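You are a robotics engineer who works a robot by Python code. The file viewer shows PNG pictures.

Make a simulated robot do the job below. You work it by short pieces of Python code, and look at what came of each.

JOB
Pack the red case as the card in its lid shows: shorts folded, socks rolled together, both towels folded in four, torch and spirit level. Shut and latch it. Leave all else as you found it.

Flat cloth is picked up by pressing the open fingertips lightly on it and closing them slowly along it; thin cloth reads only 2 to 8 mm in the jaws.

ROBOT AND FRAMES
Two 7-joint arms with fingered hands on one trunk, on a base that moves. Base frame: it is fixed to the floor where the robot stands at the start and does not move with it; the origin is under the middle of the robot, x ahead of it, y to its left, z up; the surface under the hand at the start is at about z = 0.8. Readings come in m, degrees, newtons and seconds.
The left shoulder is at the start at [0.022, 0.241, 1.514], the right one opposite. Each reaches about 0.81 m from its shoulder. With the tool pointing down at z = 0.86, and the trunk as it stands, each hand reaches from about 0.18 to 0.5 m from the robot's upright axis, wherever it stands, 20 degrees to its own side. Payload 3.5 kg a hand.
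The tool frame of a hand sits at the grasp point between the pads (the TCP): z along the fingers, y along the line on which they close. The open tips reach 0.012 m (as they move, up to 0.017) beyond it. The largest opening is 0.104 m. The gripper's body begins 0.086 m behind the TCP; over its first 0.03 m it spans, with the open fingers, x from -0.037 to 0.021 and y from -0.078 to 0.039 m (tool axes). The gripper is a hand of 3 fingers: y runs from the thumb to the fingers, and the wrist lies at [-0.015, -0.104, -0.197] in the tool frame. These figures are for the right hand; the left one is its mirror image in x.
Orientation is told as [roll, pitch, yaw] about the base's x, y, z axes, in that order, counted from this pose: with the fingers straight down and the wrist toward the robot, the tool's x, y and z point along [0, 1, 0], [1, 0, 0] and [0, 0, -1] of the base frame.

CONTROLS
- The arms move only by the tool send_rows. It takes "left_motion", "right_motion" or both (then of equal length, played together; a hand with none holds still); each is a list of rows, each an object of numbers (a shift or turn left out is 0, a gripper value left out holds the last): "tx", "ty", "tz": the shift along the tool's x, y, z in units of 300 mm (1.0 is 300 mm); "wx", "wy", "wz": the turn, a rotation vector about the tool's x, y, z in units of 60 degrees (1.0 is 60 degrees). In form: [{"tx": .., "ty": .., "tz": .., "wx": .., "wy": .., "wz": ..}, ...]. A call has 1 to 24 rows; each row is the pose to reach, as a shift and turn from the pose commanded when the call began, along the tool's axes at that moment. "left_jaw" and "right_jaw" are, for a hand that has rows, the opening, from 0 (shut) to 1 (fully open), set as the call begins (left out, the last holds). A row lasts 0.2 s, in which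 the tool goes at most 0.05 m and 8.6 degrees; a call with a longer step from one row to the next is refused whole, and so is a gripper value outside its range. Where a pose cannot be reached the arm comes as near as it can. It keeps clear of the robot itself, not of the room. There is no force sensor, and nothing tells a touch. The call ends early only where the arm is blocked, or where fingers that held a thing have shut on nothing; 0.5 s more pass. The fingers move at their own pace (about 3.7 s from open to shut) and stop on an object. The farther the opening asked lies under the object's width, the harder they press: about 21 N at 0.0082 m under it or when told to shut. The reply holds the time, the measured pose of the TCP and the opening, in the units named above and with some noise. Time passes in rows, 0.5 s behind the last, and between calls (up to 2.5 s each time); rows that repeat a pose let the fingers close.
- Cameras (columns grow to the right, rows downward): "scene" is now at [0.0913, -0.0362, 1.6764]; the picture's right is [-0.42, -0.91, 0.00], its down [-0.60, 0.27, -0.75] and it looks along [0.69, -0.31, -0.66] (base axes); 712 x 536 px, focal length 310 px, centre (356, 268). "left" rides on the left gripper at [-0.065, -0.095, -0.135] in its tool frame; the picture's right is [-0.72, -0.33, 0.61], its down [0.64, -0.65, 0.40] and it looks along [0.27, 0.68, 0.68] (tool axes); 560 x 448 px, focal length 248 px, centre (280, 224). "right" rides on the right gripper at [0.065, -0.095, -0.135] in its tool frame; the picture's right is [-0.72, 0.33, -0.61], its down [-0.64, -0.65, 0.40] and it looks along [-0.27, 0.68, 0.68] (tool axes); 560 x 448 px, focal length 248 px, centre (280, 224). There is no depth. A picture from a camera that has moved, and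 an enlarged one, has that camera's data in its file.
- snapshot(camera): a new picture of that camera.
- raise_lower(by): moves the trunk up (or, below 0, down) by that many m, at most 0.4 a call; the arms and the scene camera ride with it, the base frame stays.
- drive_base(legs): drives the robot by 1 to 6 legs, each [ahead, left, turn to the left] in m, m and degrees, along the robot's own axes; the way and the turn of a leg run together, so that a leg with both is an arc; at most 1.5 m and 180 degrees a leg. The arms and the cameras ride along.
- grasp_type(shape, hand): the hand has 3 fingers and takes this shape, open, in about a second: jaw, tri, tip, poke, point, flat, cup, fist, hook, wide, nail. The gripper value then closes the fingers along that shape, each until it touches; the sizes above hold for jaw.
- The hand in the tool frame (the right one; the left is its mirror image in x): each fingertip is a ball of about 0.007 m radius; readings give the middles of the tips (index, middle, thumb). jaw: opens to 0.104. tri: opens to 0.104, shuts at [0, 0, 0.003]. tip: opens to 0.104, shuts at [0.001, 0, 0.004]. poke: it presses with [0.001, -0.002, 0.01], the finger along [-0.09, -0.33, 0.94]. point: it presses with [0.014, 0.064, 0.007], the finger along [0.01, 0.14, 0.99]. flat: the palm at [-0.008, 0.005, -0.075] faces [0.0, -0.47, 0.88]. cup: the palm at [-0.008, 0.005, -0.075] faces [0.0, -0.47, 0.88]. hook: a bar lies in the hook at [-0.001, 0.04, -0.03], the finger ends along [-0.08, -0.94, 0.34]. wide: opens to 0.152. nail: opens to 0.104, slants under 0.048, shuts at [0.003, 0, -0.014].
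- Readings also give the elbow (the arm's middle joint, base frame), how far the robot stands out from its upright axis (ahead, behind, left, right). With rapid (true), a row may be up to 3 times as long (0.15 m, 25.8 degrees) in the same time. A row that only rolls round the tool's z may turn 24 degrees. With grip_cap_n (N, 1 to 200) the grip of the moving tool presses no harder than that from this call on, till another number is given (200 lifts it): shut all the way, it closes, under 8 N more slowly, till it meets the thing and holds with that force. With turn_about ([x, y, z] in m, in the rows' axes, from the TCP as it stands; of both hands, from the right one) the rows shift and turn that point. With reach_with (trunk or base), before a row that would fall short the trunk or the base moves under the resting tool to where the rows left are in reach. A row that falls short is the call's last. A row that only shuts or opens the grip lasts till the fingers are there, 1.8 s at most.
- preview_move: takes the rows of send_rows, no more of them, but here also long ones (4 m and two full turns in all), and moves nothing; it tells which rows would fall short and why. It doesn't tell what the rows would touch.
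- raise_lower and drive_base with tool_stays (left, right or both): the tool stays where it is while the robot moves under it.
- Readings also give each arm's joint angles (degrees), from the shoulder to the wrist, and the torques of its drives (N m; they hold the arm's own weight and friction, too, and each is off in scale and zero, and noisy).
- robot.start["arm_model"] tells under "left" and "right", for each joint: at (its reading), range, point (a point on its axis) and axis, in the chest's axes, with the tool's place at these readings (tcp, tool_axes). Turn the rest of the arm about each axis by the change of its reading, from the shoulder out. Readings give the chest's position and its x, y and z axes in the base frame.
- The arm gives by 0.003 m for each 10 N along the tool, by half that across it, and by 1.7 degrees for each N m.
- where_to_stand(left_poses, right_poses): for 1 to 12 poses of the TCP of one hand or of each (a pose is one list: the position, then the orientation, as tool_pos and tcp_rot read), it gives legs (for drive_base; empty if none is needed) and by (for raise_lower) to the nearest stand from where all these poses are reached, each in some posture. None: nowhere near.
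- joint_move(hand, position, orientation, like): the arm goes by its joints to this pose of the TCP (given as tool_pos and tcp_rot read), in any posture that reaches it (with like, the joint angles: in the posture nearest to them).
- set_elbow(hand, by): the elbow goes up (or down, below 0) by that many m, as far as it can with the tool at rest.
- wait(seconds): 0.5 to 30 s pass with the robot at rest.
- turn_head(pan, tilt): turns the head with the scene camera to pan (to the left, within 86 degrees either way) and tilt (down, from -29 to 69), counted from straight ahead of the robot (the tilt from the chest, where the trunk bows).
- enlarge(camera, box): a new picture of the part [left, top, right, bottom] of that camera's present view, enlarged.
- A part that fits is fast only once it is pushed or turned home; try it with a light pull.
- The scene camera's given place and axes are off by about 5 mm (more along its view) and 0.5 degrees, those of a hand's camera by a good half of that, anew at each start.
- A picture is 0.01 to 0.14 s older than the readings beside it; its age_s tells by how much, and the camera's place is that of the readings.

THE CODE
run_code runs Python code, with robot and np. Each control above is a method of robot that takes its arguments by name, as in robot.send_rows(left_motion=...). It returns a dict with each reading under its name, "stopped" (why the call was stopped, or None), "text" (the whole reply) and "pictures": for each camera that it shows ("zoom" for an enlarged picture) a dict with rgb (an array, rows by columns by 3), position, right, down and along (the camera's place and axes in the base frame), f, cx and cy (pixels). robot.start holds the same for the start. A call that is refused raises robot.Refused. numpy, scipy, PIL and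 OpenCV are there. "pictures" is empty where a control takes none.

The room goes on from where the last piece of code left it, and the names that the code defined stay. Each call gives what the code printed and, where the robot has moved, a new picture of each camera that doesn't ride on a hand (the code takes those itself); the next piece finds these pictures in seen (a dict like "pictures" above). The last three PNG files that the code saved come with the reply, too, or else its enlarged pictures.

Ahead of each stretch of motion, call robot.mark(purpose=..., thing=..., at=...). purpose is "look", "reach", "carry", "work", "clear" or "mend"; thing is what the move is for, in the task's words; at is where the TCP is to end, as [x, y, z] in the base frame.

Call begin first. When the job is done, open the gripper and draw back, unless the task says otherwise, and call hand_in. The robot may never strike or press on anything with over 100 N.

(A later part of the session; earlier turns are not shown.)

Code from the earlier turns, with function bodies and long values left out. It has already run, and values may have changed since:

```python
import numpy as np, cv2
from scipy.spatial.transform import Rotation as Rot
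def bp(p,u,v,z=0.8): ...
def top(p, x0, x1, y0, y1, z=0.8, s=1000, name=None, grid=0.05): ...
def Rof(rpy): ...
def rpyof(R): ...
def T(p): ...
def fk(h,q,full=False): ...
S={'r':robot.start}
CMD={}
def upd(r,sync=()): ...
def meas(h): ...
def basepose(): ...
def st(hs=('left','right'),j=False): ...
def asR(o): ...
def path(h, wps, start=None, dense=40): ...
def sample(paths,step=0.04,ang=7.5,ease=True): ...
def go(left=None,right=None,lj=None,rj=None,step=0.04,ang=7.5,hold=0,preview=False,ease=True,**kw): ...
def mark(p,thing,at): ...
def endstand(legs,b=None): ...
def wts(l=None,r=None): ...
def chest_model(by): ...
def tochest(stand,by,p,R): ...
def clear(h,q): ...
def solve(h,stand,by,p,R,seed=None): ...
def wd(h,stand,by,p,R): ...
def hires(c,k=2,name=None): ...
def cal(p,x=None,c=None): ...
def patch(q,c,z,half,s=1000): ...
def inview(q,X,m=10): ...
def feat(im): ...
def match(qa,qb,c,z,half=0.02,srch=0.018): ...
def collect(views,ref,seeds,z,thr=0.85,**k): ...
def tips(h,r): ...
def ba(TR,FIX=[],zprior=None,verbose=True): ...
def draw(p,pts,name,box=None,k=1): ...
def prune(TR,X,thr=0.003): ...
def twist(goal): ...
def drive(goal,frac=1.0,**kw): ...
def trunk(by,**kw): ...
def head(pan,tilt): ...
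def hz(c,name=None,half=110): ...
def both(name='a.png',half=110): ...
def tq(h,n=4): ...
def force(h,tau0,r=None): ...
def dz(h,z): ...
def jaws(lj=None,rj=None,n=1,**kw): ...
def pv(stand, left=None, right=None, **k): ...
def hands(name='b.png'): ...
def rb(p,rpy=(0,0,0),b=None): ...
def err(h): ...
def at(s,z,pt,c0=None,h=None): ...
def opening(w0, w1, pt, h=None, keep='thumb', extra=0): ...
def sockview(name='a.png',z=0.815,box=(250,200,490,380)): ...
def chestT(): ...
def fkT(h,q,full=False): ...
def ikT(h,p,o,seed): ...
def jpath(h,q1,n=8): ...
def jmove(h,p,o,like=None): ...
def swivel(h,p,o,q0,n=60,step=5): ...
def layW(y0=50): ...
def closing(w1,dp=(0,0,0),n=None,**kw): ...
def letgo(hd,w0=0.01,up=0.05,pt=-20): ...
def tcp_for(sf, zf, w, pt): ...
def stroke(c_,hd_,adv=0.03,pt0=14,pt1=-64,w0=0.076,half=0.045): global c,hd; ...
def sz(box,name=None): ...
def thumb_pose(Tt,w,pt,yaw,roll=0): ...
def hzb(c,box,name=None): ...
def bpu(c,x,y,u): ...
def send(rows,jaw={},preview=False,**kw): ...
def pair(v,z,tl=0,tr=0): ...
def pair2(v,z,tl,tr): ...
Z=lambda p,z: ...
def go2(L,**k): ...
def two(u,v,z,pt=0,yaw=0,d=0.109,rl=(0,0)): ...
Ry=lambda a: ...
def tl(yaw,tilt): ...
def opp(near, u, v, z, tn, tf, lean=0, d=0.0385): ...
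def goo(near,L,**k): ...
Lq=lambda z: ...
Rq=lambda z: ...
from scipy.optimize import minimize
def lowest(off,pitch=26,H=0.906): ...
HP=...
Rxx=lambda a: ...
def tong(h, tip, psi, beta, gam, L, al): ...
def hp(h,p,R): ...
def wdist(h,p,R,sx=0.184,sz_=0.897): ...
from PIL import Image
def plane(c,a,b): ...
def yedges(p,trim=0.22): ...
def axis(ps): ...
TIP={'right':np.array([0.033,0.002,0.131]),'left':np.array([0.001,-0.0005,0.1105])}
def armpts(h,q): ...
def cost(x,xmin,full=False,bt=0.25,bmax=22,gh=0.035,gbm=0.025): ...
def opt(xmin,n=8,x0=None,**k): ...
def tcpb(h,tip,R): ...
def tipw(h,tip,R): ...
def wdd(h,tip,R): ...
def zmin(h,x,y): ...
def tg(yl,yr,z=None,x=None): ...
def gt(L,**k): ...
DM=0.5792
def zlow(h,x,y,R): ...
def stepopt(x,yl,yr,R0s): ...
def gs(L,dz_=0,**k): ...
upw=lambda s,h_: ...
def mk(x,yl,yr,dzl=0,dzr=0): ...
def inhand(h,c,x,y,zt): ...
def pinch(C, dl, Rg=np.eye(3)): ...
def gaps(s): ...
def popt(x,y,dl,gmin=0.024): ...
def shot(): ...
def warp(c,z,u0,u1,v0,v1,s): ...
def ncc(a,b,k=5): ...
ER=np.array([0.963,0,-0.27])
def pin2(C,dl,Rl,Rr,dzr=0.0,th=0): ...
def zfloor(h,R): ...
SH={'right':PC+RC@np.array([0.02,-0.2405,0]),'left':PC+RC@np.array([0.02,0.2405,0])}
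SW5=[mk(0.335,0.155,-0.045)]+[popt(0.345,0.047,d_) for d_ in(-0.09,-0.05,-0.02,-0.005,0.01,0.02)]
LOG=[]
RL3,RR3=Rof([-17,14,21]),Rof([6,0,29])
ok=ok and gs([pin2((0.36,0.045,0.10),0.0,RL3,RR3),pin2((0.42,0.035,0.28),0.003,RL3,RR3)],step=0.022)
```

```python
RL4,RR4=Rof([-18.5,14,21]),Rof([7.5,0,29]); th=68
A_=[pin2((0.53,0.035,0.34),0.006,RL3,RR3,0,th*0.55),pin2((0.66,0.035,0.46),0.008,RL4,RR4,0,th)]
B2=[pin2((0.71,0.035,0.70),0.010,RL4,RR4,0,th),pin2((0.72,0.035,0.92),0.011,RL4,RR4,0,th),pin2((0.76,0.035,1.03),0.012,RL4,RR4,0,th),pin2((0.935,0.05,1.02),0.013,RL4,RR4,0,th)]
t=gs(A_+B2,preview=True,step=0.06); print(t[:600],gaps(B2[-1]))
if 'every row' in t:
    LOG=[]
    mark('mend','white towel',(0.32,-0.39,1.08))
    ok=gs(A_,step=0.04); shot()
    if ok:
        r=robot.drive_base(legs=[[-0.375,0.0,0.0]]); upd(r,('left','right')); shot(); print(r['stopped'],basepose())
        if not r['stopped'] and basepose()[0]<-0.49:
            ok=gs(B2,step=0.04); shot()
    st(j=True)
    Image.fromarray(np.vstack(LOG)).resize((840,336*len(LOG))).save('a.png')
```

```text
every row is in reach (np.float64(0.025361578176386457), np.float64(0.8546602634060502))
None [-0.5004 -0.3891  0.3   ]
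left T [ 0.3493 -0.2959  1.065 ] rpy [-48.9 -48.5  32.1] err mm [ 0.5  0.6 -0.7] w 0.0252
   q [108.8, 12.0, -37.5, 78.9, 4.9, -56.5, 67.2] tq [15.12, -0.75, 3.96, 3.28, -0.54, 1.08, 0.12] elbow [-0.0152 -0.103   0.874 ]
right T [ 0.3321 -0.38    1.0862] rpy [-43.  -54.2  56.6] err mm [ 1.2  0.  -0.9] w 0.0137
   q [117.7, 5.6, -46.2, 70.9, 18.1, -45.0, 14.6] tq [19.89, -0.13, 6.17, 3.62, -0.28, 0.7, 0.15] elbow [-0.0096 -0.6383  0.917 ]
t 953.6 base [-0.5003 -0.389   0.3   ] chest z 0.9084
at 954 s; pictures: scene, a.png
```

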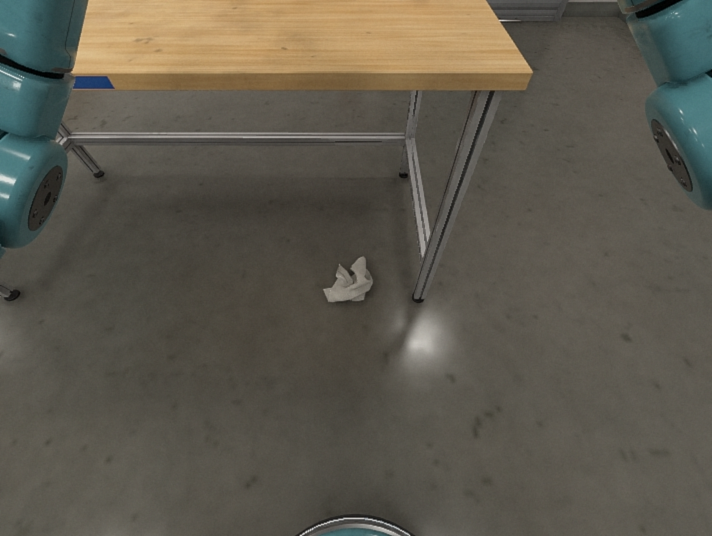

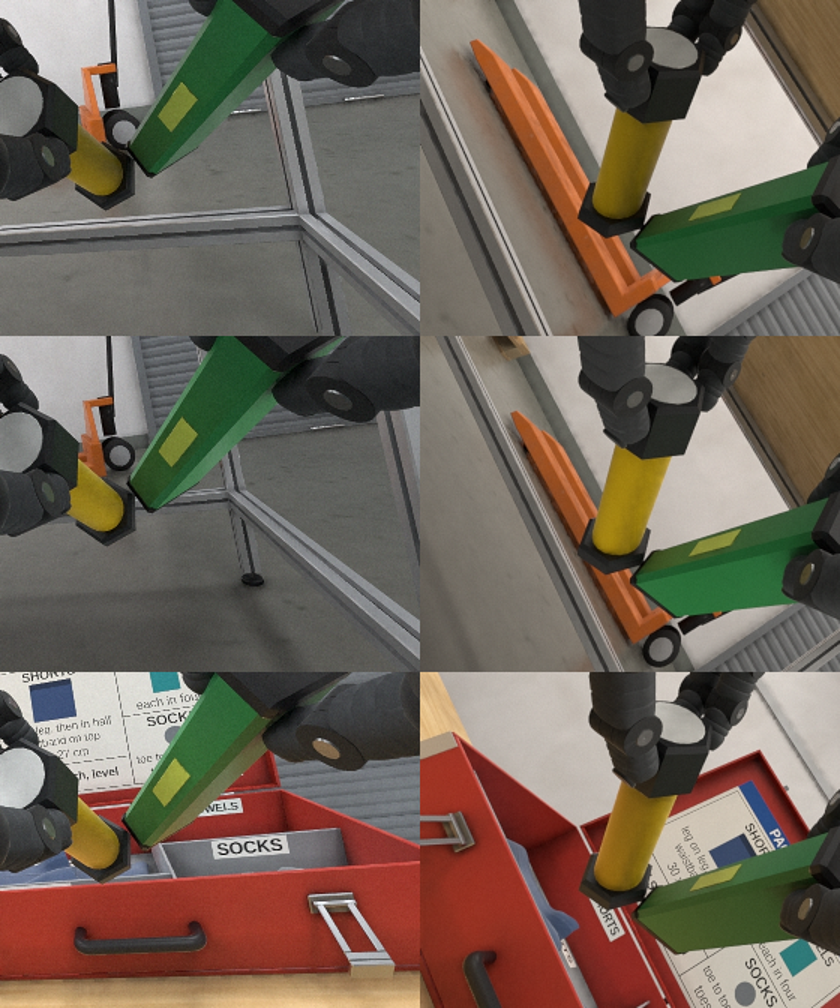

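```python
L=[(np.array([0.72,0.12,1.0]),Ry(-60)@Rof([-13,13,21]),np.array([0.72,-0.05,1.0]),Ry(-60)@Rof([2,2,29])),(np.array([0.66,0.14,0.68]),Ry(-50)@Rof([-13,13,21]),np.array([0.66,-0.07,0.68]),Ry(-50)@Rof([2,2,29])),(np.array([0.40,0.16,0.26]),Rof([-12,13,21]),np.array([0.40,-0.07,0.26]),Rof([2,2,29]))]
t=gs(L,preview=True,step=0.06); print(t[:500])
mark('mend','white towel on the floor',(0.35,-0.40,0.28))
if 'every row' in t: ok=gs(L,step=0.04)
head(0,69); st(); print(S['r']['left_fingertips'],S['r']['right_fingertips'])
hands('b.png'); pa=sz([230,400,480,536],'a.png')
```

```text
left hand would fall short: row 8, 9, 10, 11, 12, 13, 14, 15, 16, 17, 18 (row 8: joint 4 at its end (1 is at the shoulder); short by 0.053 m and 2.0 degrees; another posture of the arm reaches the last pose; with reach_with the robot looks for a place from which the rows are in reach)
right hand would fall short: row 8, 9, 10, 11, 12, 13, 14, 15, 16, 17, 18 (row 8: joint 4 at its end (1 is at the shoulder); short by 0.039 m and 1.0 degrees; another posture of the arm reaches the last pose; with 
left T [ 0.3492 -0.296   1.0646] rpy [-48.9 -48.5  32.1] err mm [ 0.4  0.5 -1.1] w 0.0254
right T [ 0.3321 -0.3801  1.0861] rpy [-43.  -54.2  56.6] err mm [ 1.2 -0.1 -1. ] w 0.0137
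t 954.8 base [-0.5003 -0.389   0.3   ] chest z 0.9084
[[-0.005, 0.0171, 0.0042], [0.0112, 0.0191, 0.0034], [-0.0002, -0.023, 0.0026]] [[0.0054, 0.0137, 0.0042], [-0.011, 0.0129, 0.0034], [-0.0004, -0.0169, 0.003]]
at 955 s; pictures: scene, b.png, a.png
```

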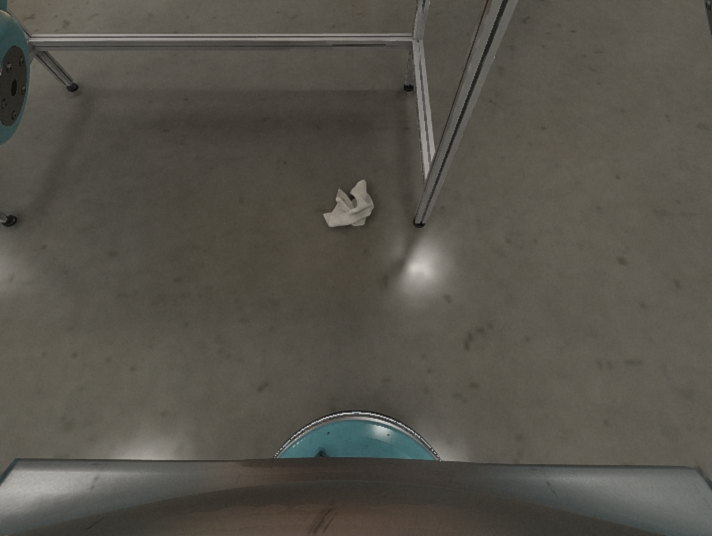

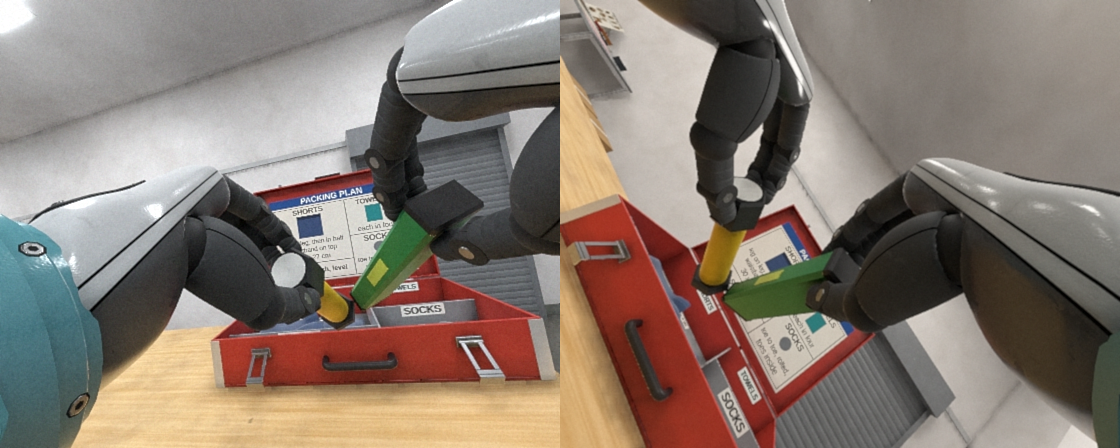

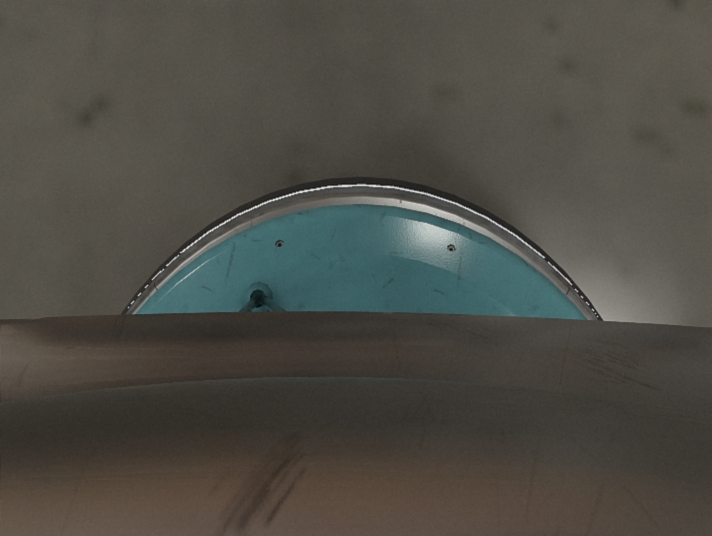

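```python
ca=cal(pa); b=basepose()
for nm,pts in(('teal',[(355,204),(145,303),(580,308),(240,229),(480,231)]),('ring',[(355,185),(130,305),(598,313)]),('outer',[(355,177),(122,314),(604,319)])):
    for z in(0.1,0.15,0.2,0.25,0.3): print(nm,z,[round(float(np.hypot(*(bp(ca,x,y,z)[:2]-b[:2]))),3) for x,y in pts])
print('screws',[[ (bp(ca,x,y,z)[:2]-b[:2]).round(3) for x,y in((279,243),(451,247),(258,297),(355,312))] for z in(0.2,0.25)])
DOWN=[(np.array([0.78,0.13,1.0]),Ry(-64)@Rof([-13,13,21]),np.array([0.78,-0.06,1.0]),Ry(-64)@Rof([2,2,29])),(np.array([0.75,0.14,0.80]),Ry(-60)@Rof([-13,13,21]),np.array([0.75,-0.07,0.80]),Ry(-60)@Rof([2,2,29])),(np.array([0.68,0.15,0.50]),Ry(-45)@Rof([-13,13,21]),np.array([0.68,-0.07,0.50]),Ry(-45)@Rof([2,2,29])),(np.array([0.42,0.16,0.24]),Rof([-12,13,21]),np.array([0.42,-0.07,0.24]),Rof([2,2,29]))]
print(gs(DOWN,preview=True,step=0.06)[:400])
for th in(-15,-30):
    print(th,gs(DOWN[1:]+[pin2((0.33,0.04,0.33),0.01,RL4,RR4,0,th*0.5),pin2((0.15,0.03,0.33),0.01,RL4,RR4,0,th)],preview=True,step=0.1,ang=15)[:600])
```

```text
teal 0.1 [0.212, 0.231, 0.236, 0.219, 0.22]
teal 0.15 [0.216, 0.227, 0.233, 0.221, 0.222]
teal 0.2 [0.22, 0.224, 0.23, 0.222, 0.224]
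teal 0.25 [0.224, 0.222, 0.227, 0.225, 0.226]
teal 0.3 [0.228, 0.221, 0.226, 0.227, 0.229]
ring 0.1 [0.228, 0.241, 0.248]
ring 0.15 [0.231, 0.236, 0.243]
ring 0.2 [0.234, 0.232, 0.238]
ring 0.25 [0.237, 0.229, 0.235]
ring 0.3 [0.24, 0.227, 0.232]
outer 0.1 [0.234, 0.243, 0.25]
outer 0.15 [0.237, 0.237, 0.244]
outer 0.2 [0.24, 0.233, 0.24]
outer 0.25 [0.243, 0.229, 0.236]
outer 0.3 [0.246, 0.227, 0.233]
screws [[array([0.19 , 0.065]), array([ 0.189, -0.075]), array([0.152, 0.08 ]), array([0.143, 0.003])], [array([0.196, 0.061]), array([ 0.195, -0.07 ]), array([0.16 , 0.075]), array([0.152, 0.002])]]
every row is in reach
-15 left hand would fall short: row 14 (row 14: the arm would meet the robot's body; short by 0.032 m and 1.0 degrees; no clear posture reaches the last pose from here; it does with the base -0.1 m ahead and 0.0 to the left; with reach_with the robot looks for a place from which the rows are in reach)
right hand would fall short: row 13, 14 (row 13: the arm would meet the robot's body; short by 0.017 m and 1.0 degrees; no clear posture reaches the last pose from here; it does with the base 0.0 m ahead and 0.1 to the left; it does with the tool turned by [-18.0, 23.0, 8.0] degrees about the base ax
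-30 every row is in reach
at 955 s; pictures: scene
```

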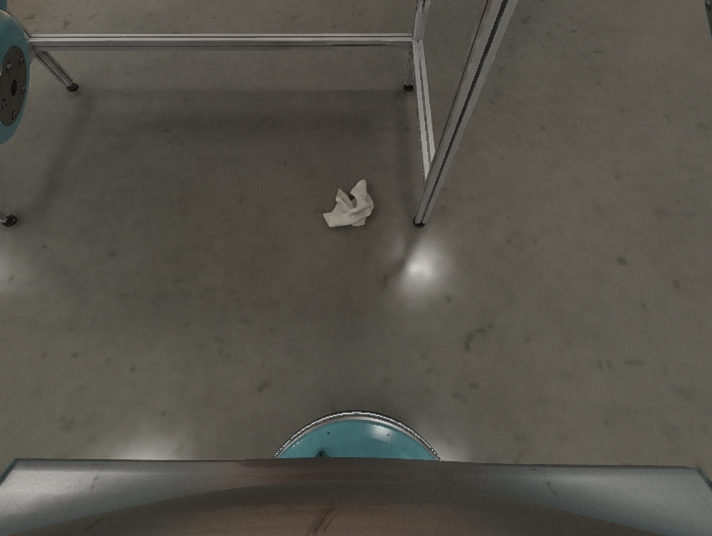

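```python
mark('mend','white towel on the floor',(0.40,-0.40,0.17))
ok=gs(DOWN,step=0.04); head(0,56); st()
pa=sz([305,245,395,315],'a.png'); ca=cal(pa); print(bp(ca,356,270,0.02))
top(ca,0.28,0.56,-0.52,-0.24,z=0.02,s=2000,name='c.png',grid=0.02); hands('b.png')
```

```text
left T [-0.0615 -0.2092  0.3482] rpy [-12.   12.8  21.2] err mm [ 1.1 -0.5  0.5] w 0.025
right T [-0.0629 -0.481   0.3726] rpy [ 2.   1.9 29.3] err mm [ 0.8 -0.5  1. ] w 0.0132
t 962.6 base [-0.5003 -0.389   0.3   ] chest z 0.908
[ 0.4212 -0.3574  0.02  ]
at 963 s; pictures: scene, a.png, c.png, b.png
```

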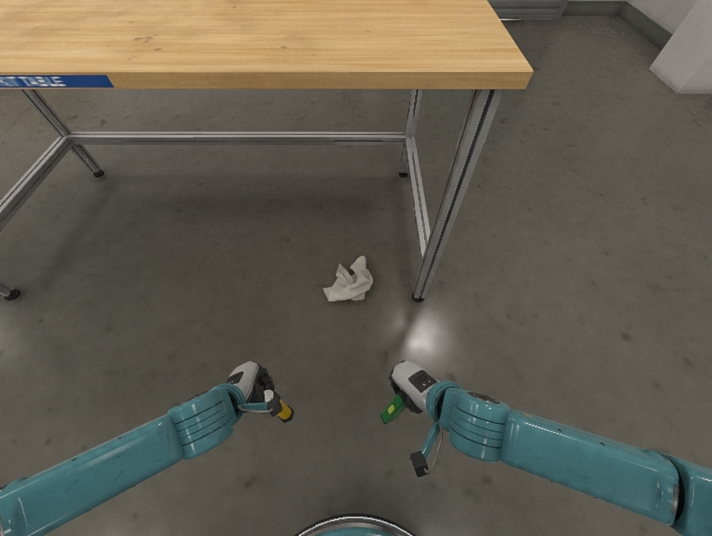

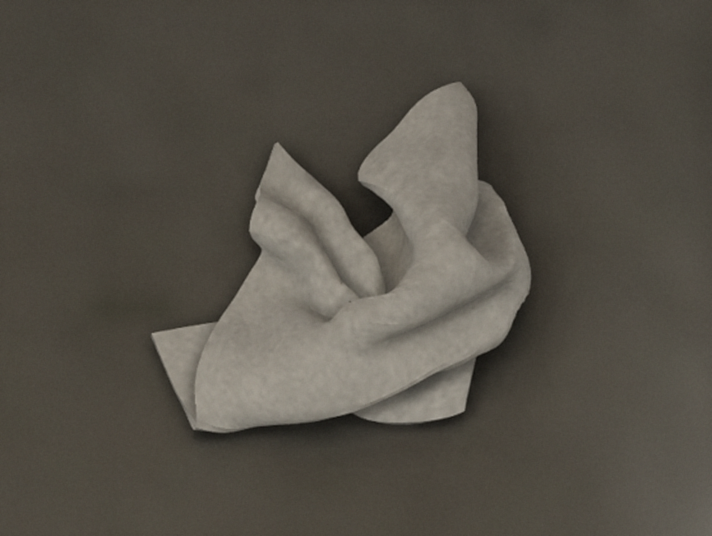

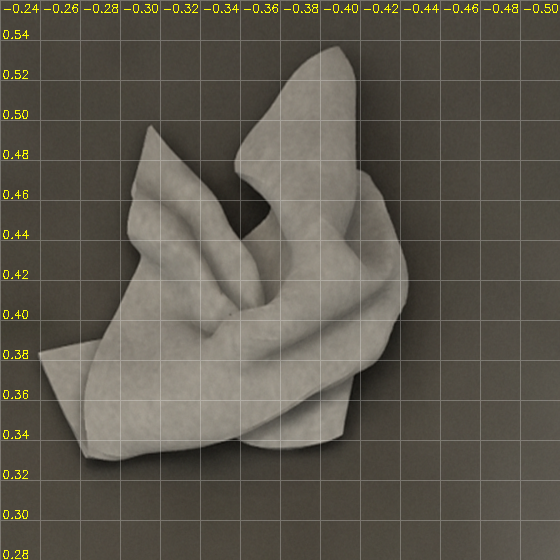

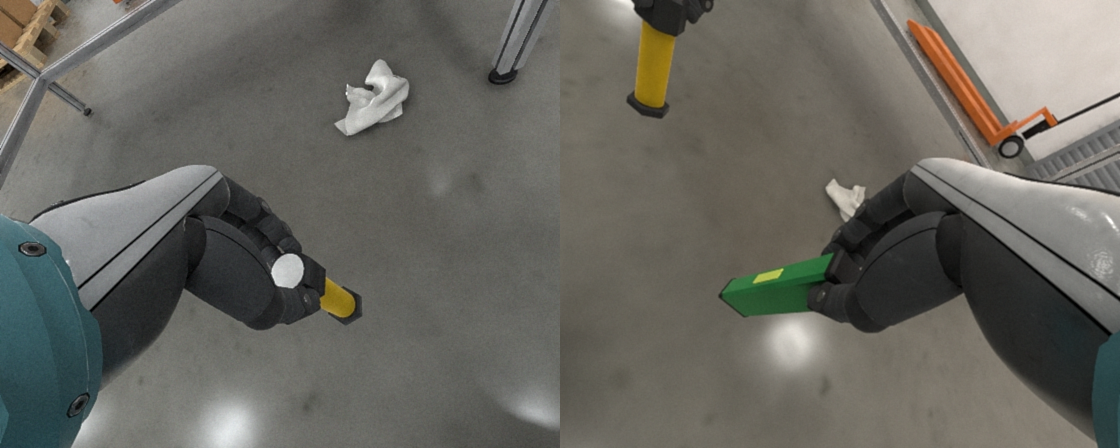

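```python
drive((-0.055,-0.265,0)); print(S['r']['stands out'],T(S['r']['right_elbow']),T(S['r']['left_elbow']))
pa=sz([300,340,450,450],'a.png'); pl=hzb('left',[300,180,560,388],'b.png'); pr=hzb('right',[0,140,320,396],'c.png')
```

```text
left T [ 0.3812 -0.0817  0.3484] rpy [-12.   12.8  21.5] err mm [0. 0. 0.] w 0.0248
right T [ 0.3815 -0.3536  0.3725] rpy [ 2.   1.9 29.6] err mm [0. 0. 0.] w 0.0132
t 965.7 base [-0.0575 -0.2652  0.3   ] chest z 0.908
[0.49, 0.24, 0.5, 0.47] [ 0.2037 -0.6682  0.654 ] [0.1503 0.1588 0.658 ]
at 966 s; pictures: scene, a.png, b.png, c.png
```

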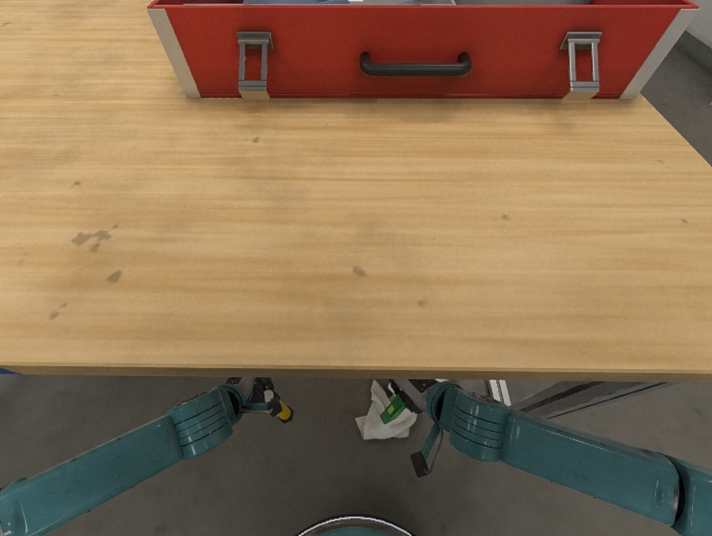

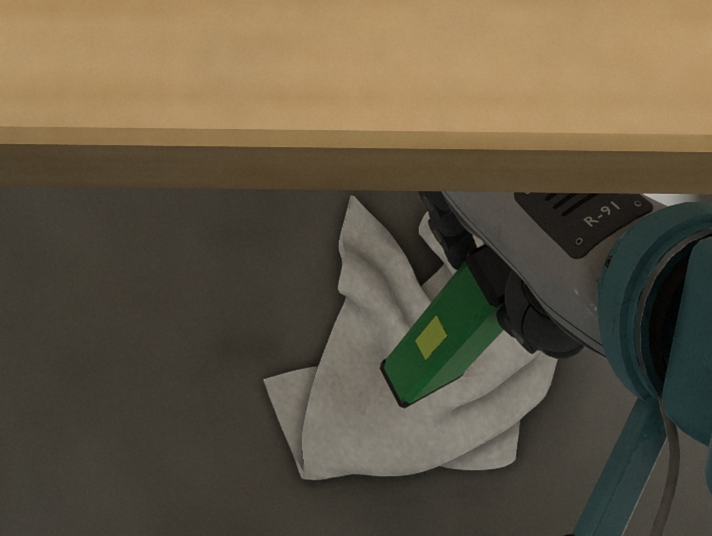

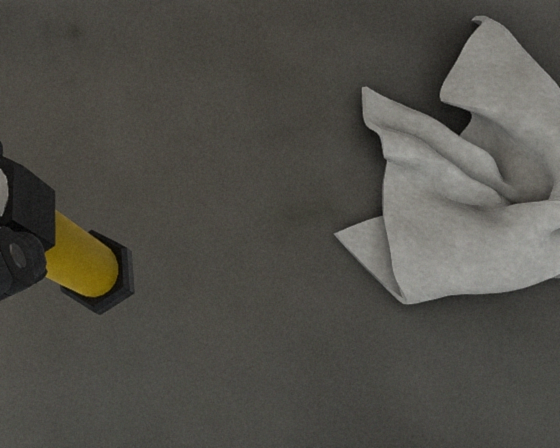

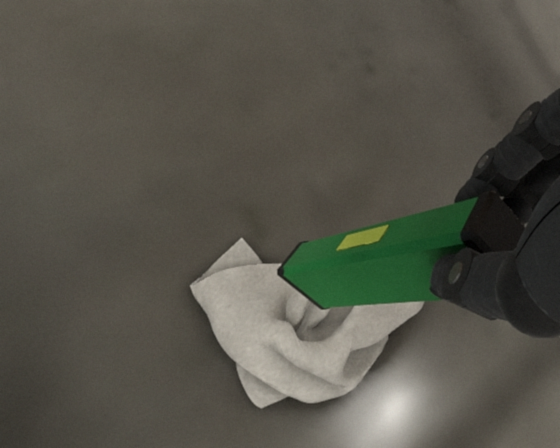

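```python
print(TIP, basepose())
```

```text
{'right': array([0.024 , 0.002 , 0.1325]), 'left': array([0.013, 0.001, 0.11 ])} [-0.0575 -0.2652  0.3   ]
at 966 s; pictures: none, as the robot has not moved
```

```python
c=sz([0,0,712,536],'s.png')
hands('h.png')
c2=sz([250,150,600,420],'s2.png')
st(('left','right'),j=True)
print(S['r']['text'])
```

```text
left T [ 0.3812 -0.0817  0.3484] rpy [-12.   12.8  21.5] err mm [0. 0. 0.] w 0.0248
   q [29.8, 41.6, -56.8, 108.6, -1.2, -61.1, 92.7] tq [3.88, 3.68, 2.57, 4.78, -0.35, 0.29, 0.01] elbow [0.1503 0.1588 0.658 ]
right T [ 0.3815 -0.3536  0.3725] rpy [ 2.   1.9 29.6] err mm [0. 0. 0.] w 0.0132
   q [41.9, 38.1, -72.1, 110.3, -1.5, -52.3, 52.3] tq [6.4, 2.49, 3.66, 6.26, -0.18, 0.36, 0.04] elbow [ 0.2037 -0.6682  0.654 ]
t 965.7 base [-0.0575 -0.2652  0.3   ] chest z 0.908
t: 965.7
left_tool_pos: [0.3898, -0.0027, 0.3484]
left_tcp_rot: [-12.0, 12.8, 33.2]
left_width: 0.0248
left_shape: jaw
left_fingertips: [[-0.0054, 0.0192, 0.0033], [0.0107, 0.0194, 0.0041], [-0.0006, -0.0228, 0.0023]]
left_joint angles: [29.8, 41.6, -56.8, 108.6, -1.2, -61.1, 92.7]
left_joint torques: [3.88, 3.68, 2.57, 4.78, -0.35, 0.29, 0.01]
left_elbow: [0.115, 0.186, 0.658]
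right_tool_pos: [0.4453, -0.2689, 0.3725]
right_tcp_rot: [2.0, 1.9, 41.3]
right_width: 0.0132
right_shape: jaw
right_fingertips: [[0.0061, 0.0132, 0.0038], [-0.0111, 0.0132, 0.0035], [-0.0003, -0.0182, 0.003]]
right_joint angles: [41.9, 38.1, -72.1, 110.3, -1.5, -52.3, 52.3]
right_joint torques: [6.4, 2.49, 3.66, 6.26, -0.18, 0.36, 0.04]
right_elbow: [0.335, -0.613, 0.654]
trunk travel left (down, up): [-0.002, 0.752]
robot x, y, heading: [-0.0025, -0.2713, 12.0]
stands out: [0.49, 0.24, 0.5, 0.47]
chest position: [0.1648, -0.2354, 0.908]
chest axes: [[0.8624, 0.186, -0.4708], [-0.2109, 0.9775, 0.0], [0.4602, 0.0993, 0.8822]]
head pan, tilt: [0.0, 56.1]
at 966 s; pictures: s.png, h.png, s2.png
```

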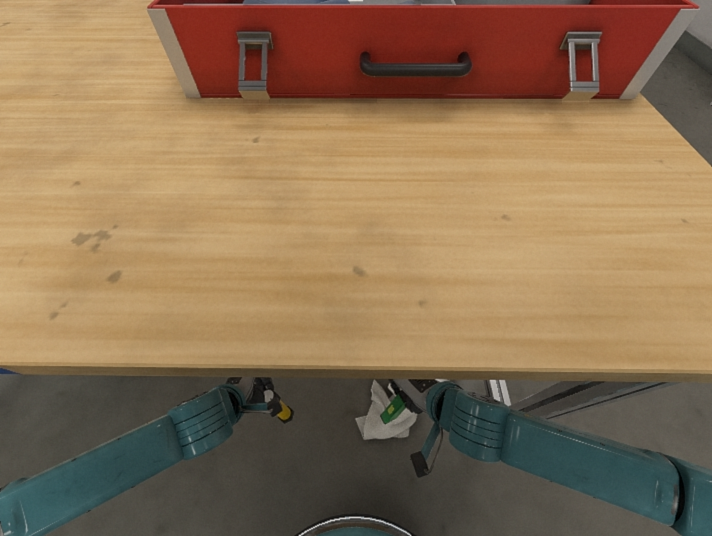

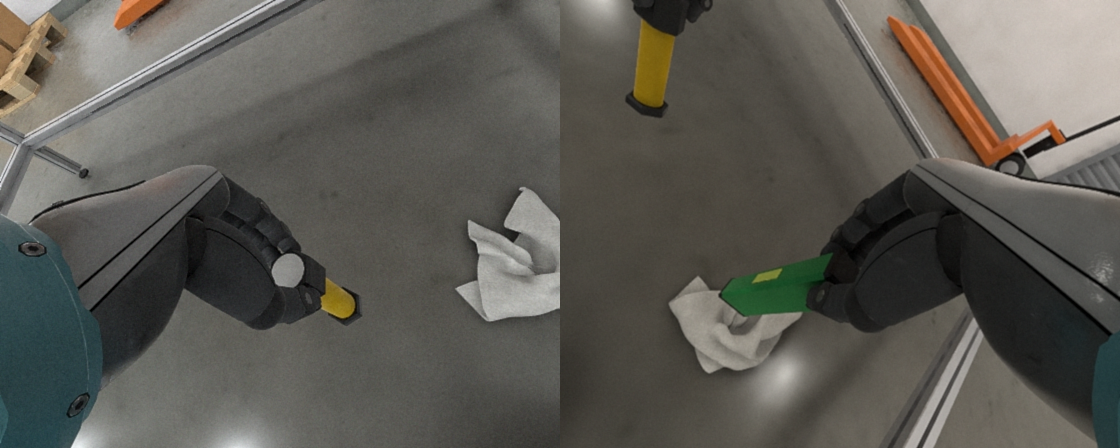

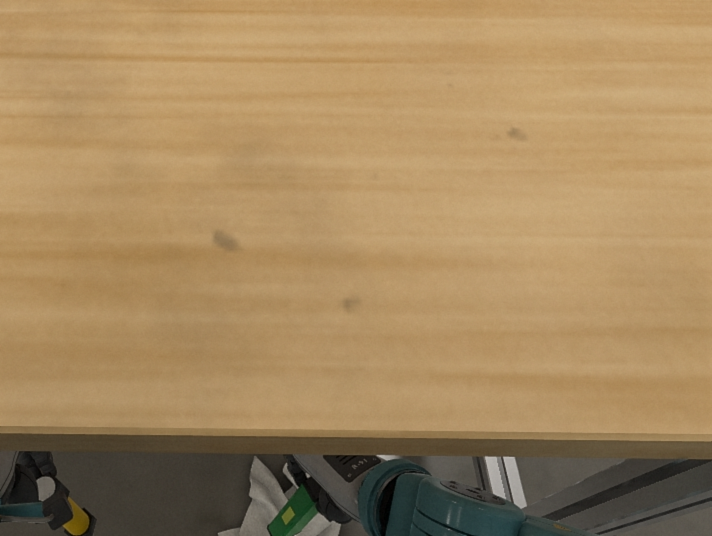

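```python
print(len(LOG),[l.shape for l in LOG])
if LOG:
    L=LOG[-8:]
    while len(L)%2: L.append(np.zeros_like(L[0]))
    Image.fromarray(np.vstack([np.hstack(L[i:i+2]) for i in range(0,len(L),2)])).save('log.png')
print(SH,DM,ER)
for n in ['A_','B2','SW5','DOWN']:
    v=globals().get(n); print(n,type(v), len(v) if hasattr(v,'__len__') else '')
    try:
        for s in v: print('  ',np.round(s[0],3),np.round(rpyof(s[1])),np.round(s[2],3),np.round(rpyof(s[3])))
    except Exception as e: print(v)
print(np.round(rpyof(RL4)),np.round(rpyof(RR4)))
import os,glob
print(sorted(glob.glob('*.png'),key=os.path.getmtime)[-25:])
```

```text
3 [(224, 560, 3), (224, 560, 3), (224, 560, 3)]
{'right': array([ 0.188 , -0.2405,  0.898 ]), 'left': array([0.188 , 0.2405, 0.898 ])} 0.5792 [ 0.963  0.    -0.27 ]
A_ <class 'list'> 2
   [0.53  0.046 0.329] [-30. -21.  22.] [0.539 0.023 0.339] [-14. -32.  35.]
   [0.666 0.045 0.451] [-49. -49.  32.] [0.669 0.024 0.463] [-43. -54.  56.]
B2 <class 'list'> 4
   [0.716 0.044 0.691] [-49. -49.  32.] [0.719 0.025 0.703] [-43. -54.  56.]
   [0.726 0.044 0.911] [-49. -49.  32.] [0.729 0.026 0.923] [-43. -54.  56.]
   [0.767 0.043 1.022] [-49. -49.  32.] [0.769 0.026 1.032] [-43. -54.  56.]
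   [0.942 0.058 1.012] [-49. -49.  32.] [0.943 0.042 1.022] [-43. -54.  56.]
SW5 <class 'list'> 7
   [0.335 0.155 0.011] [-9. 13. 21.] [ 0.335 -0.045  0.008] [-1. 10. 32.]
   [0.318 0.103 0.014] [-11.  14.  21.] [ 0.372 -0.009  0.019] [-1.  1. 29.]
   [0.327 0.085 0.019] [-11.  15.  21.] [0.364 0.009 0.022] [ 1.  1. 29.]
   [0.333 0.071 0.022] [-13.  15.  21.] [0.357 0.023 0.025] [ 2.  0. 29.]
   [0.336 0.064 0.024] [-15.  15.  21.] [0.354 0.03  0.027] [ 4. -0. 29.]
   [0.339 0.057 0.027] [-17.  15.  21.] [0.351 0.037 0.028] [ 5. -1. 29.]
   [0.341 0.052 0.028] [-18.  16.  21.] [0.349 0.042 0.03 ] [ 6. -1. 29.]
DOWN <class 'list'> 4
   [0.78 0.13 1.  ] [-41. -46.  30.] [ 0.78 -0.06  1.  ] [-41. -50.  49.]
   [0.75 0.14 0.8 ] [-38. -42.  28.] [ 0.75 -0.07  0.8 ] [-37. -48.  46.]
   [0.68 0.15 0.5 ] [-30. -29.  24.] [ 0.68 -0.07  0.5 ] [-23. -36.  37.]
   [0.42 0.16 0.24] [-12.  13.  21.] [ 0.42 -0.07  0.24] [ 2.  2. 29.]
[-18.  14.  21.] [ 7.  0. 29.]
['t0.png', 't1.png', 'l0.png', 'r0.png', 'r.png', 'l.png', 'z3.png', 'z4.png', 'za.png', 'zb.png', 'z1.png', 'z2.png', 't.png', 'a.png', 'b.png', 'c.png', 's.png', 'h.png', 's2.png', 'log.png']
at 966 s; pictures: log.png
```

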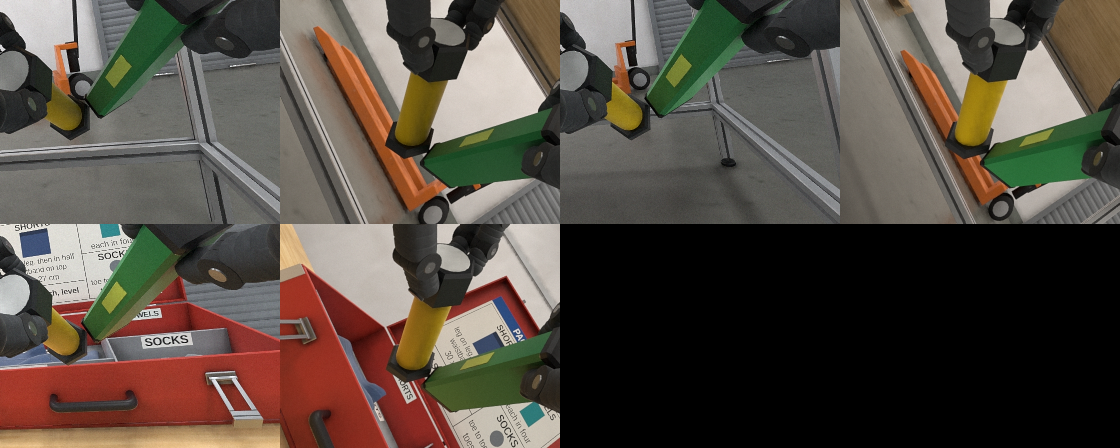

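```python
fs=['z3.png','z4.png','za.png','zb.png','z1.png','z2.png','a.png','b.png','c.png']
ims=[Image.open(f).convert('RGB') for f in fs]
print([(f,i.size,round(os.path.getmtime(f)-os.path.getmtime('log.png'))) for f,i in zip(fs,ims)])
W=Image.new('RGB',(1500,1140))
for k,i in enumerate(ims):
    j=i.copy(); j.thumbnail((500,380)); W.paste(j,((k%3)*500,(k//3)*380))
W.save('old.png')
print(HP.round(3))
```

```text
[('z3.png', (560, 448), -13090), ('z4.png', (712, 536), -12969), ('za.png', (560, 448), -11527), ('zb.png', (560, 448), -11430), ('z1.png', (712, 536), -11155), ('z2.png', (712, 536), -10785), ('a.png', (712, 536), -292), ('b.png', (560, 448), -291), ('c.png', (560, 448), -291)]
[[ 0.006  0.018  0.003  0.008]
 [-0.011  0.018  0.004  0.008]
 [ 0.008  0.042 -0.04   0.012]
 [-0.014  0.042 -0.04   0.012]
 [ 0.008  0.032 -0.08   0.015]
 [-0.014  0.032 -0.08   0.015]
 [ 0.    -0.02   0.002  0.008]
 [ 0.    -0.045 -0.03   0.012]
 [ 0.    -0.045 -0.07   0.018]
 [-0.005  0.    -0.1    0.03 ]
 [-0.008 -0.045 -0.125  0.037]
 [-0.015 -0.104 -0.197  0.058]
 [ 0.065 -0.095 -0.135  0.022]]
at 966 s; pictures: old.png
```

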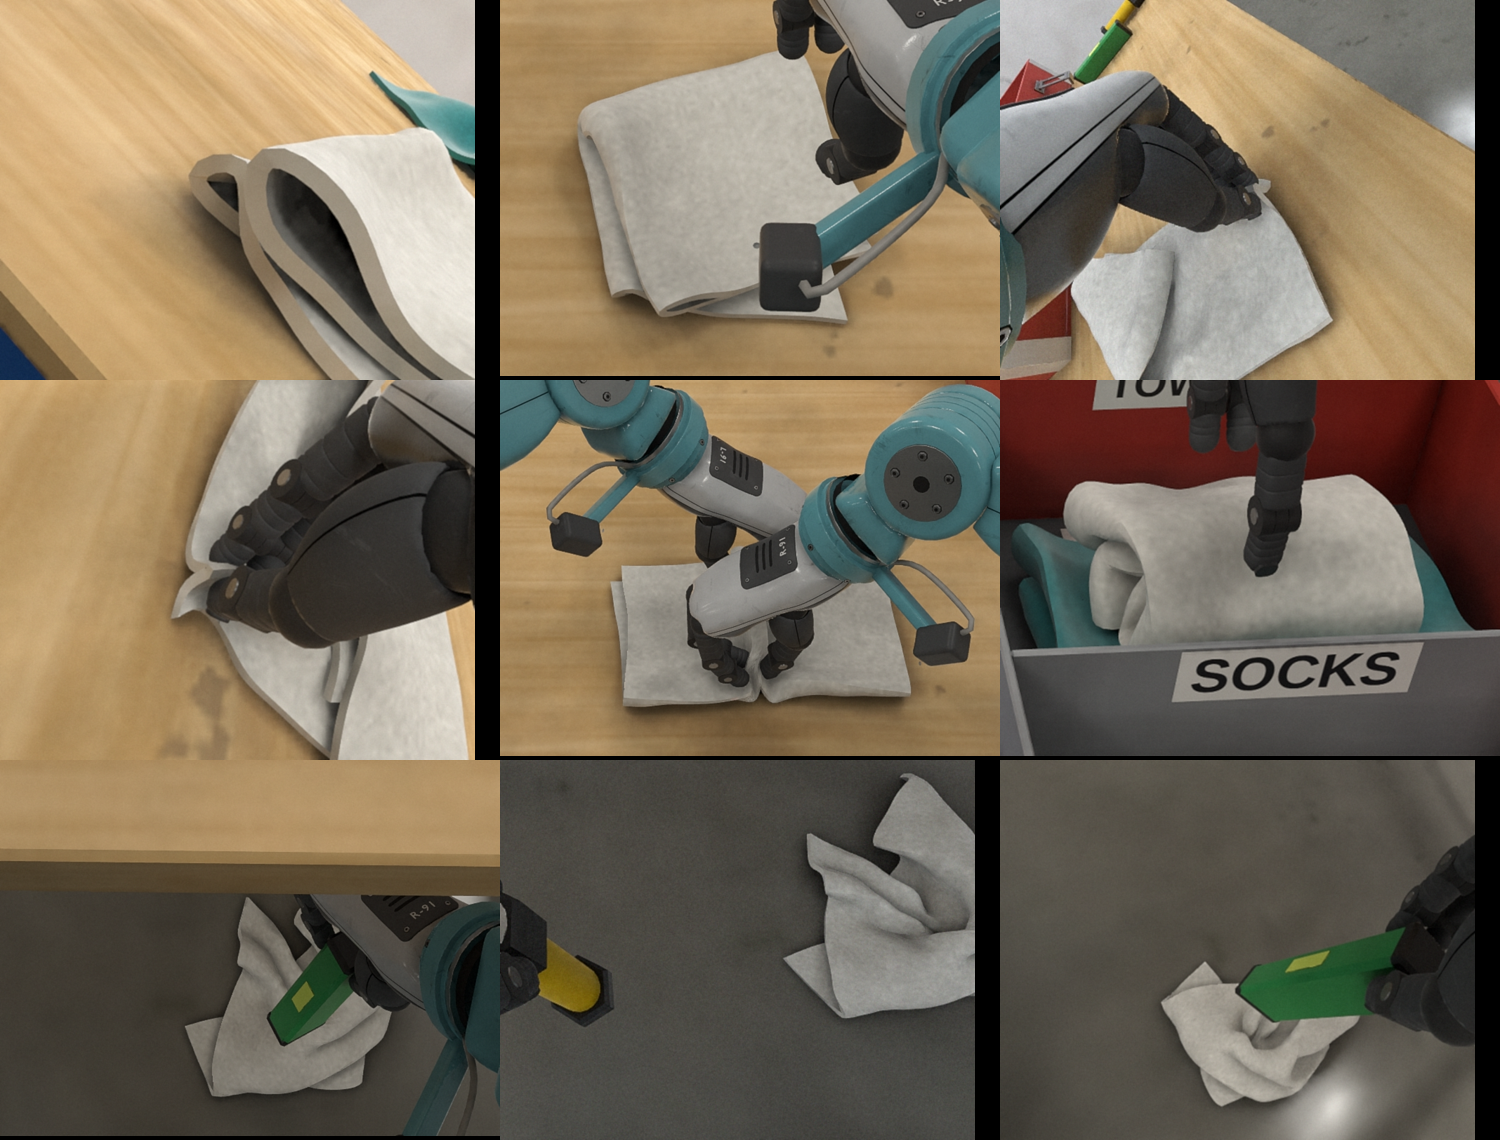

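```python
cl=cal(hzb('left',[360,140,560,340],'b.png')); cr=cal(hzb('right',[70,230,290,406],'c.png'))
a=top(cl,0.28,0.58,-0.51,-0.21,z=0.04,s=1800); b=top(cr,0.28,0.58,-0.51,-0.21,z=0.04,s=1800)
Image.fromarray(np.hstack([a,b])).save('t.png')
def ropt(x,y,R0=Rof([2,2,29])):
    f=lambda w:max(zlow('right',x,y,Rot.from_rotvec(w).as_matrix()@R0),zfloor('right',Rot.from_rotvec(w).as_matrix()@R0))+0.03*w@w
    r=minimize(f,np.zeros(3),method='Nelder-Mead',options={'initial_simplex':np.vstack([np.zeros(3),0.08*np.eye(3)])}); R=Rot.from_rotvec(r.x).as_matrix()@R0
    z=max(zlow('right',x,y,R),zfloor('right',R)); print(x,y,round(z,4),np.round(rpyof(R))); return z,R
for x,y in [(0.50,-0.10),(0.48,-0.095),(0.45,-0.08),(0.40,-0.03),(0.38,0.0),(0.38,0.04)]: ropt(x,y)
```

```text
0.5 -0.1 0.036 [-6. -3. 26.]
0.48 -0.095 0.0298 [-6. -2. 26.]
0.45 -0.08 0.0229 [-4. -1. 27.]
0.4 -0.03 0.0199 [-1. -0. 28.]
0.38 0.0 0.023 [ 1.  0. 28.]
0.38 0.04 0.035 [ 3. -1. 29.]
at 966 s; pictures: b.png, c.png, t.png
```

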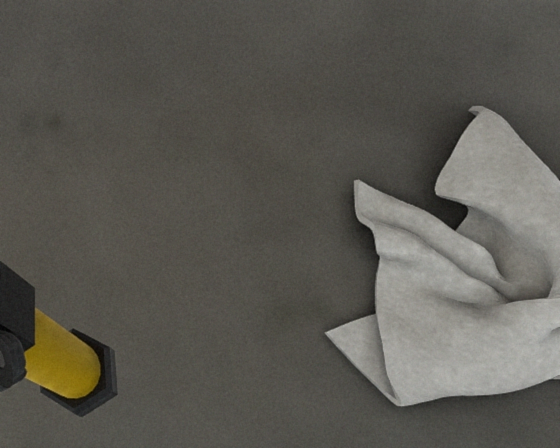

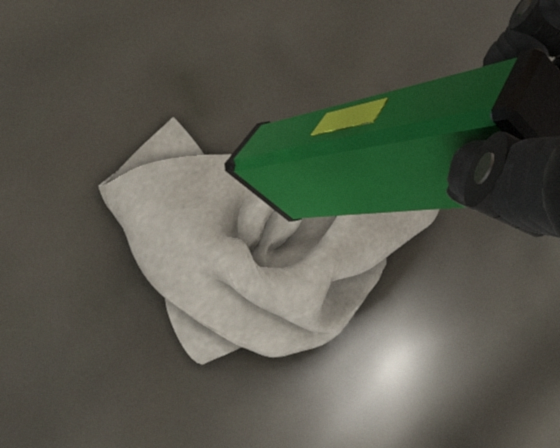

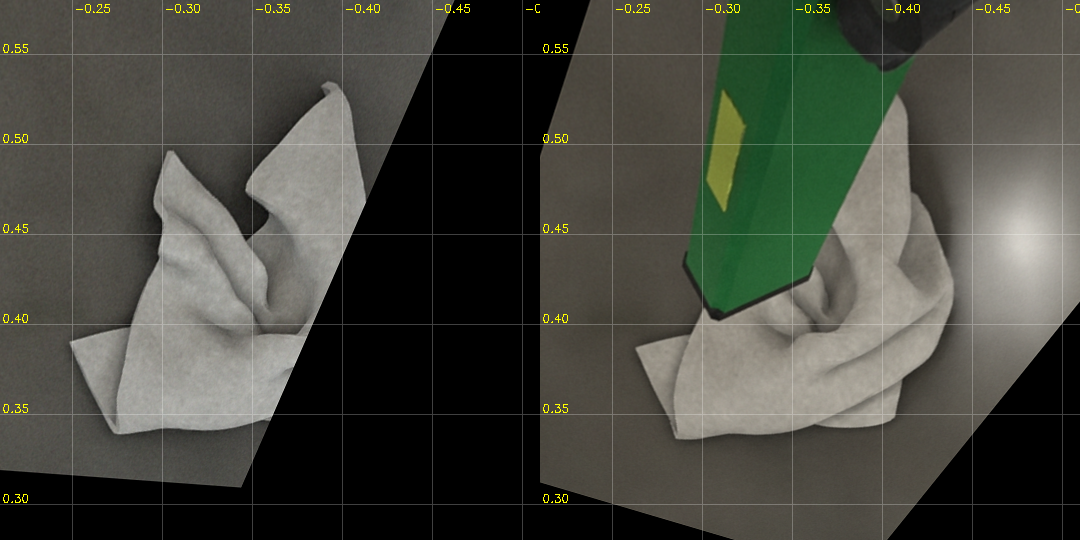

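```python
z1,R1=ropt(0.476,-0.103); z2,R2=ropt(0.42,-0.085)
W=[tipw('right',(0.476,-0.103,0.10),R1),tipw('right',(0.476,-0.103,z1+0.002),R1),tipw('right',(0.42,-0.085,z2+0.004),R2)]
print(go(right=W,preview=True))
mark('mend','white towel',W[-1][0])
go(right=W[:2],step=0.035); go(right=W[2:],step=0.02)
st(('right',),j=True)
a=hzb('right',[40,160,320,384]); b=hzb('left',[280,140,560,364])
Image.fromarray(np.hstack([a['rgb'],b['rgb']])).save('h.png')
```

```text
0.476 -0.103 0.0272 [-6. -2. 26.]
0.42 -0.085 0.0136 [-4.  0. 27.]
every row is in reach
right T [ 0.3698 -0.3616  0.1519] rpy [-4.1  0.5 27.2] err mm [ 0.7 -0.   0.5] w 0.0132
   q [36.0, 3.2, -61.0, 29.9, -80.9, -15.1, 111.5] tq [5.51, -3.37, 0.0, 3.0, 0.0, -0.09, 0.07] elbow [ 0.1884 -0.4955  0.601 ]
t 969.3 base [-0.0572 -0.2651  0.3   ] chest z 0.9084
at 969 s; pictures: scene, h.png
```

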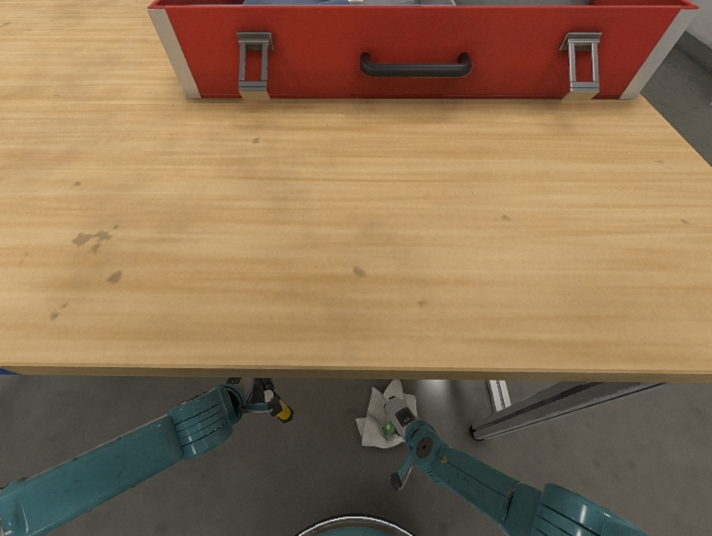

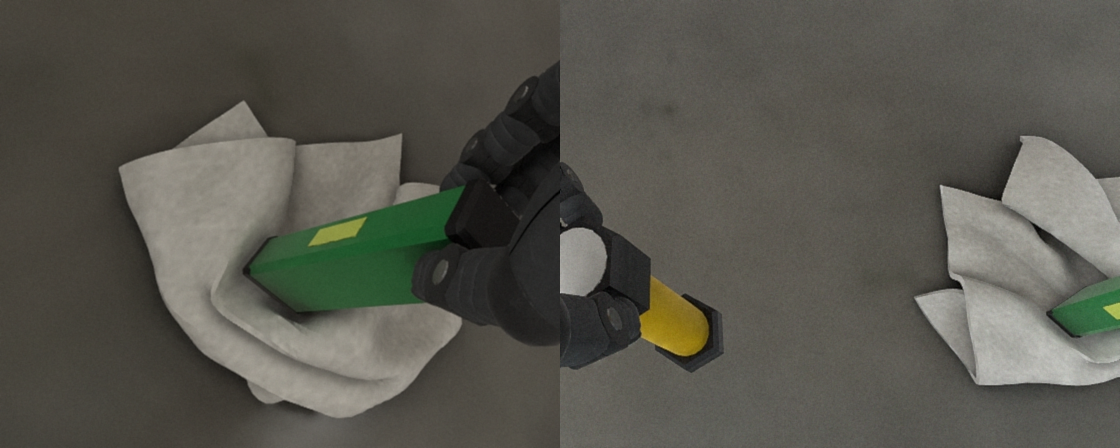

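```python
mark('mend','white towel',CMD['right'][0]+[-0.13,0.03,0])
drive((-0.19,-0.235,0.0))
head(0,69)
a=hzb('right',[40,160,320,384]); b=hzb('left',[280,140,560,364])
Image.fromarray(np.hstack([a['rgb'],b['rgb']])).save('h.png')
c=cal(sz([200,230,560,500],'s2.png'))
```

```text
left T [ 0.2451 -0.0559  0.3485] rpy [-12.   12.8  21.1] err mm [0. 0. 0.] w 0.0248
right T [ 0.2315 -0.3357  0.1519] rpy [-4.1  0.5 26.8] err mm [0. 0. 0.] w 0.0132
t 970.8 base [-0.192  -0.2347 -0.2   ] chest z 0.9084
at 972 s; pictures: scene, h.png, s2.png
```

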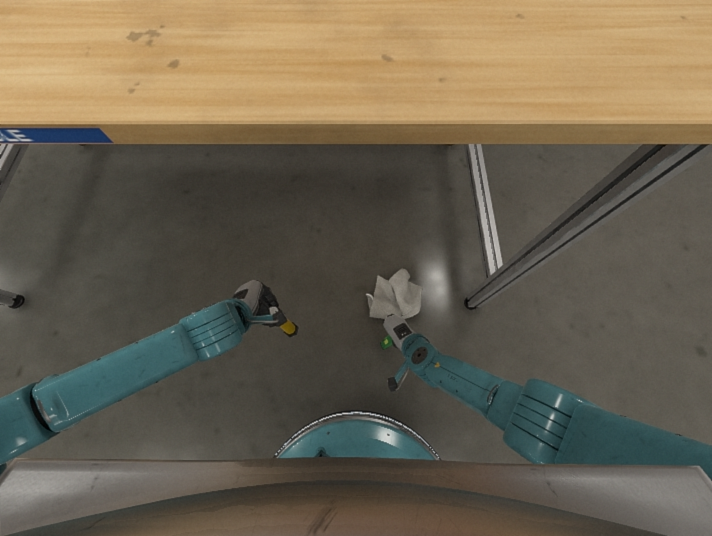

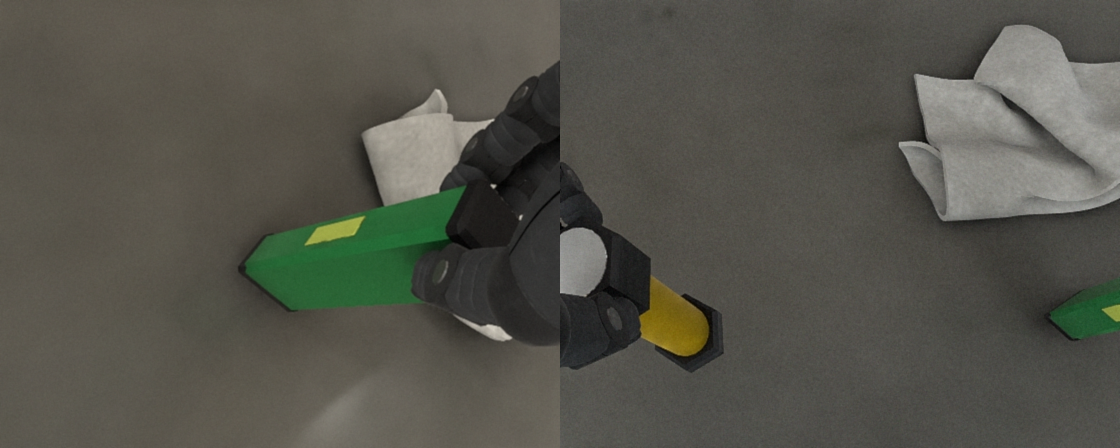

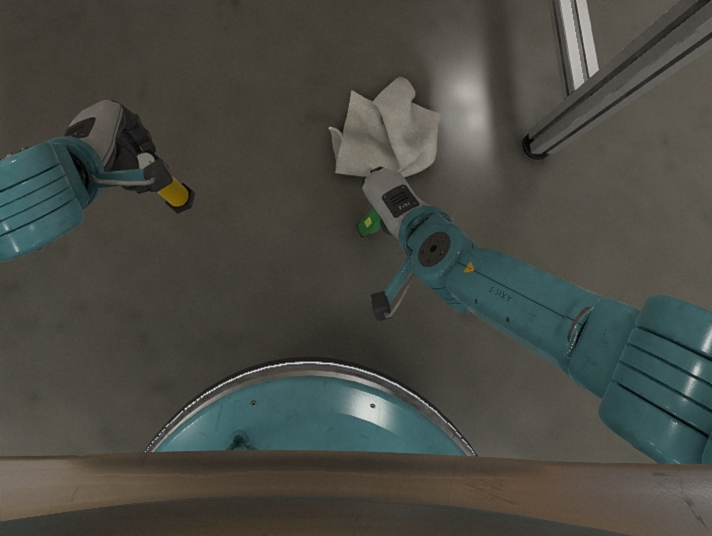

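```python
c=cal(sz([345,250,445,335],'a.png')); cl=cal(hzb('left',[420,130,560,270],'b.png'))
a=top(c,0.26,0.56,-0.50,-0.20,z=0.03,s=1800); b=top(cl,0.26,0.56,-0.50,-0.20,z=0.03,s=1800)
Image.fromarray(np.hstack([a,b])).save('t.png')
```

```text
at 972 s; pictures: a.png, b.png, t.png
```

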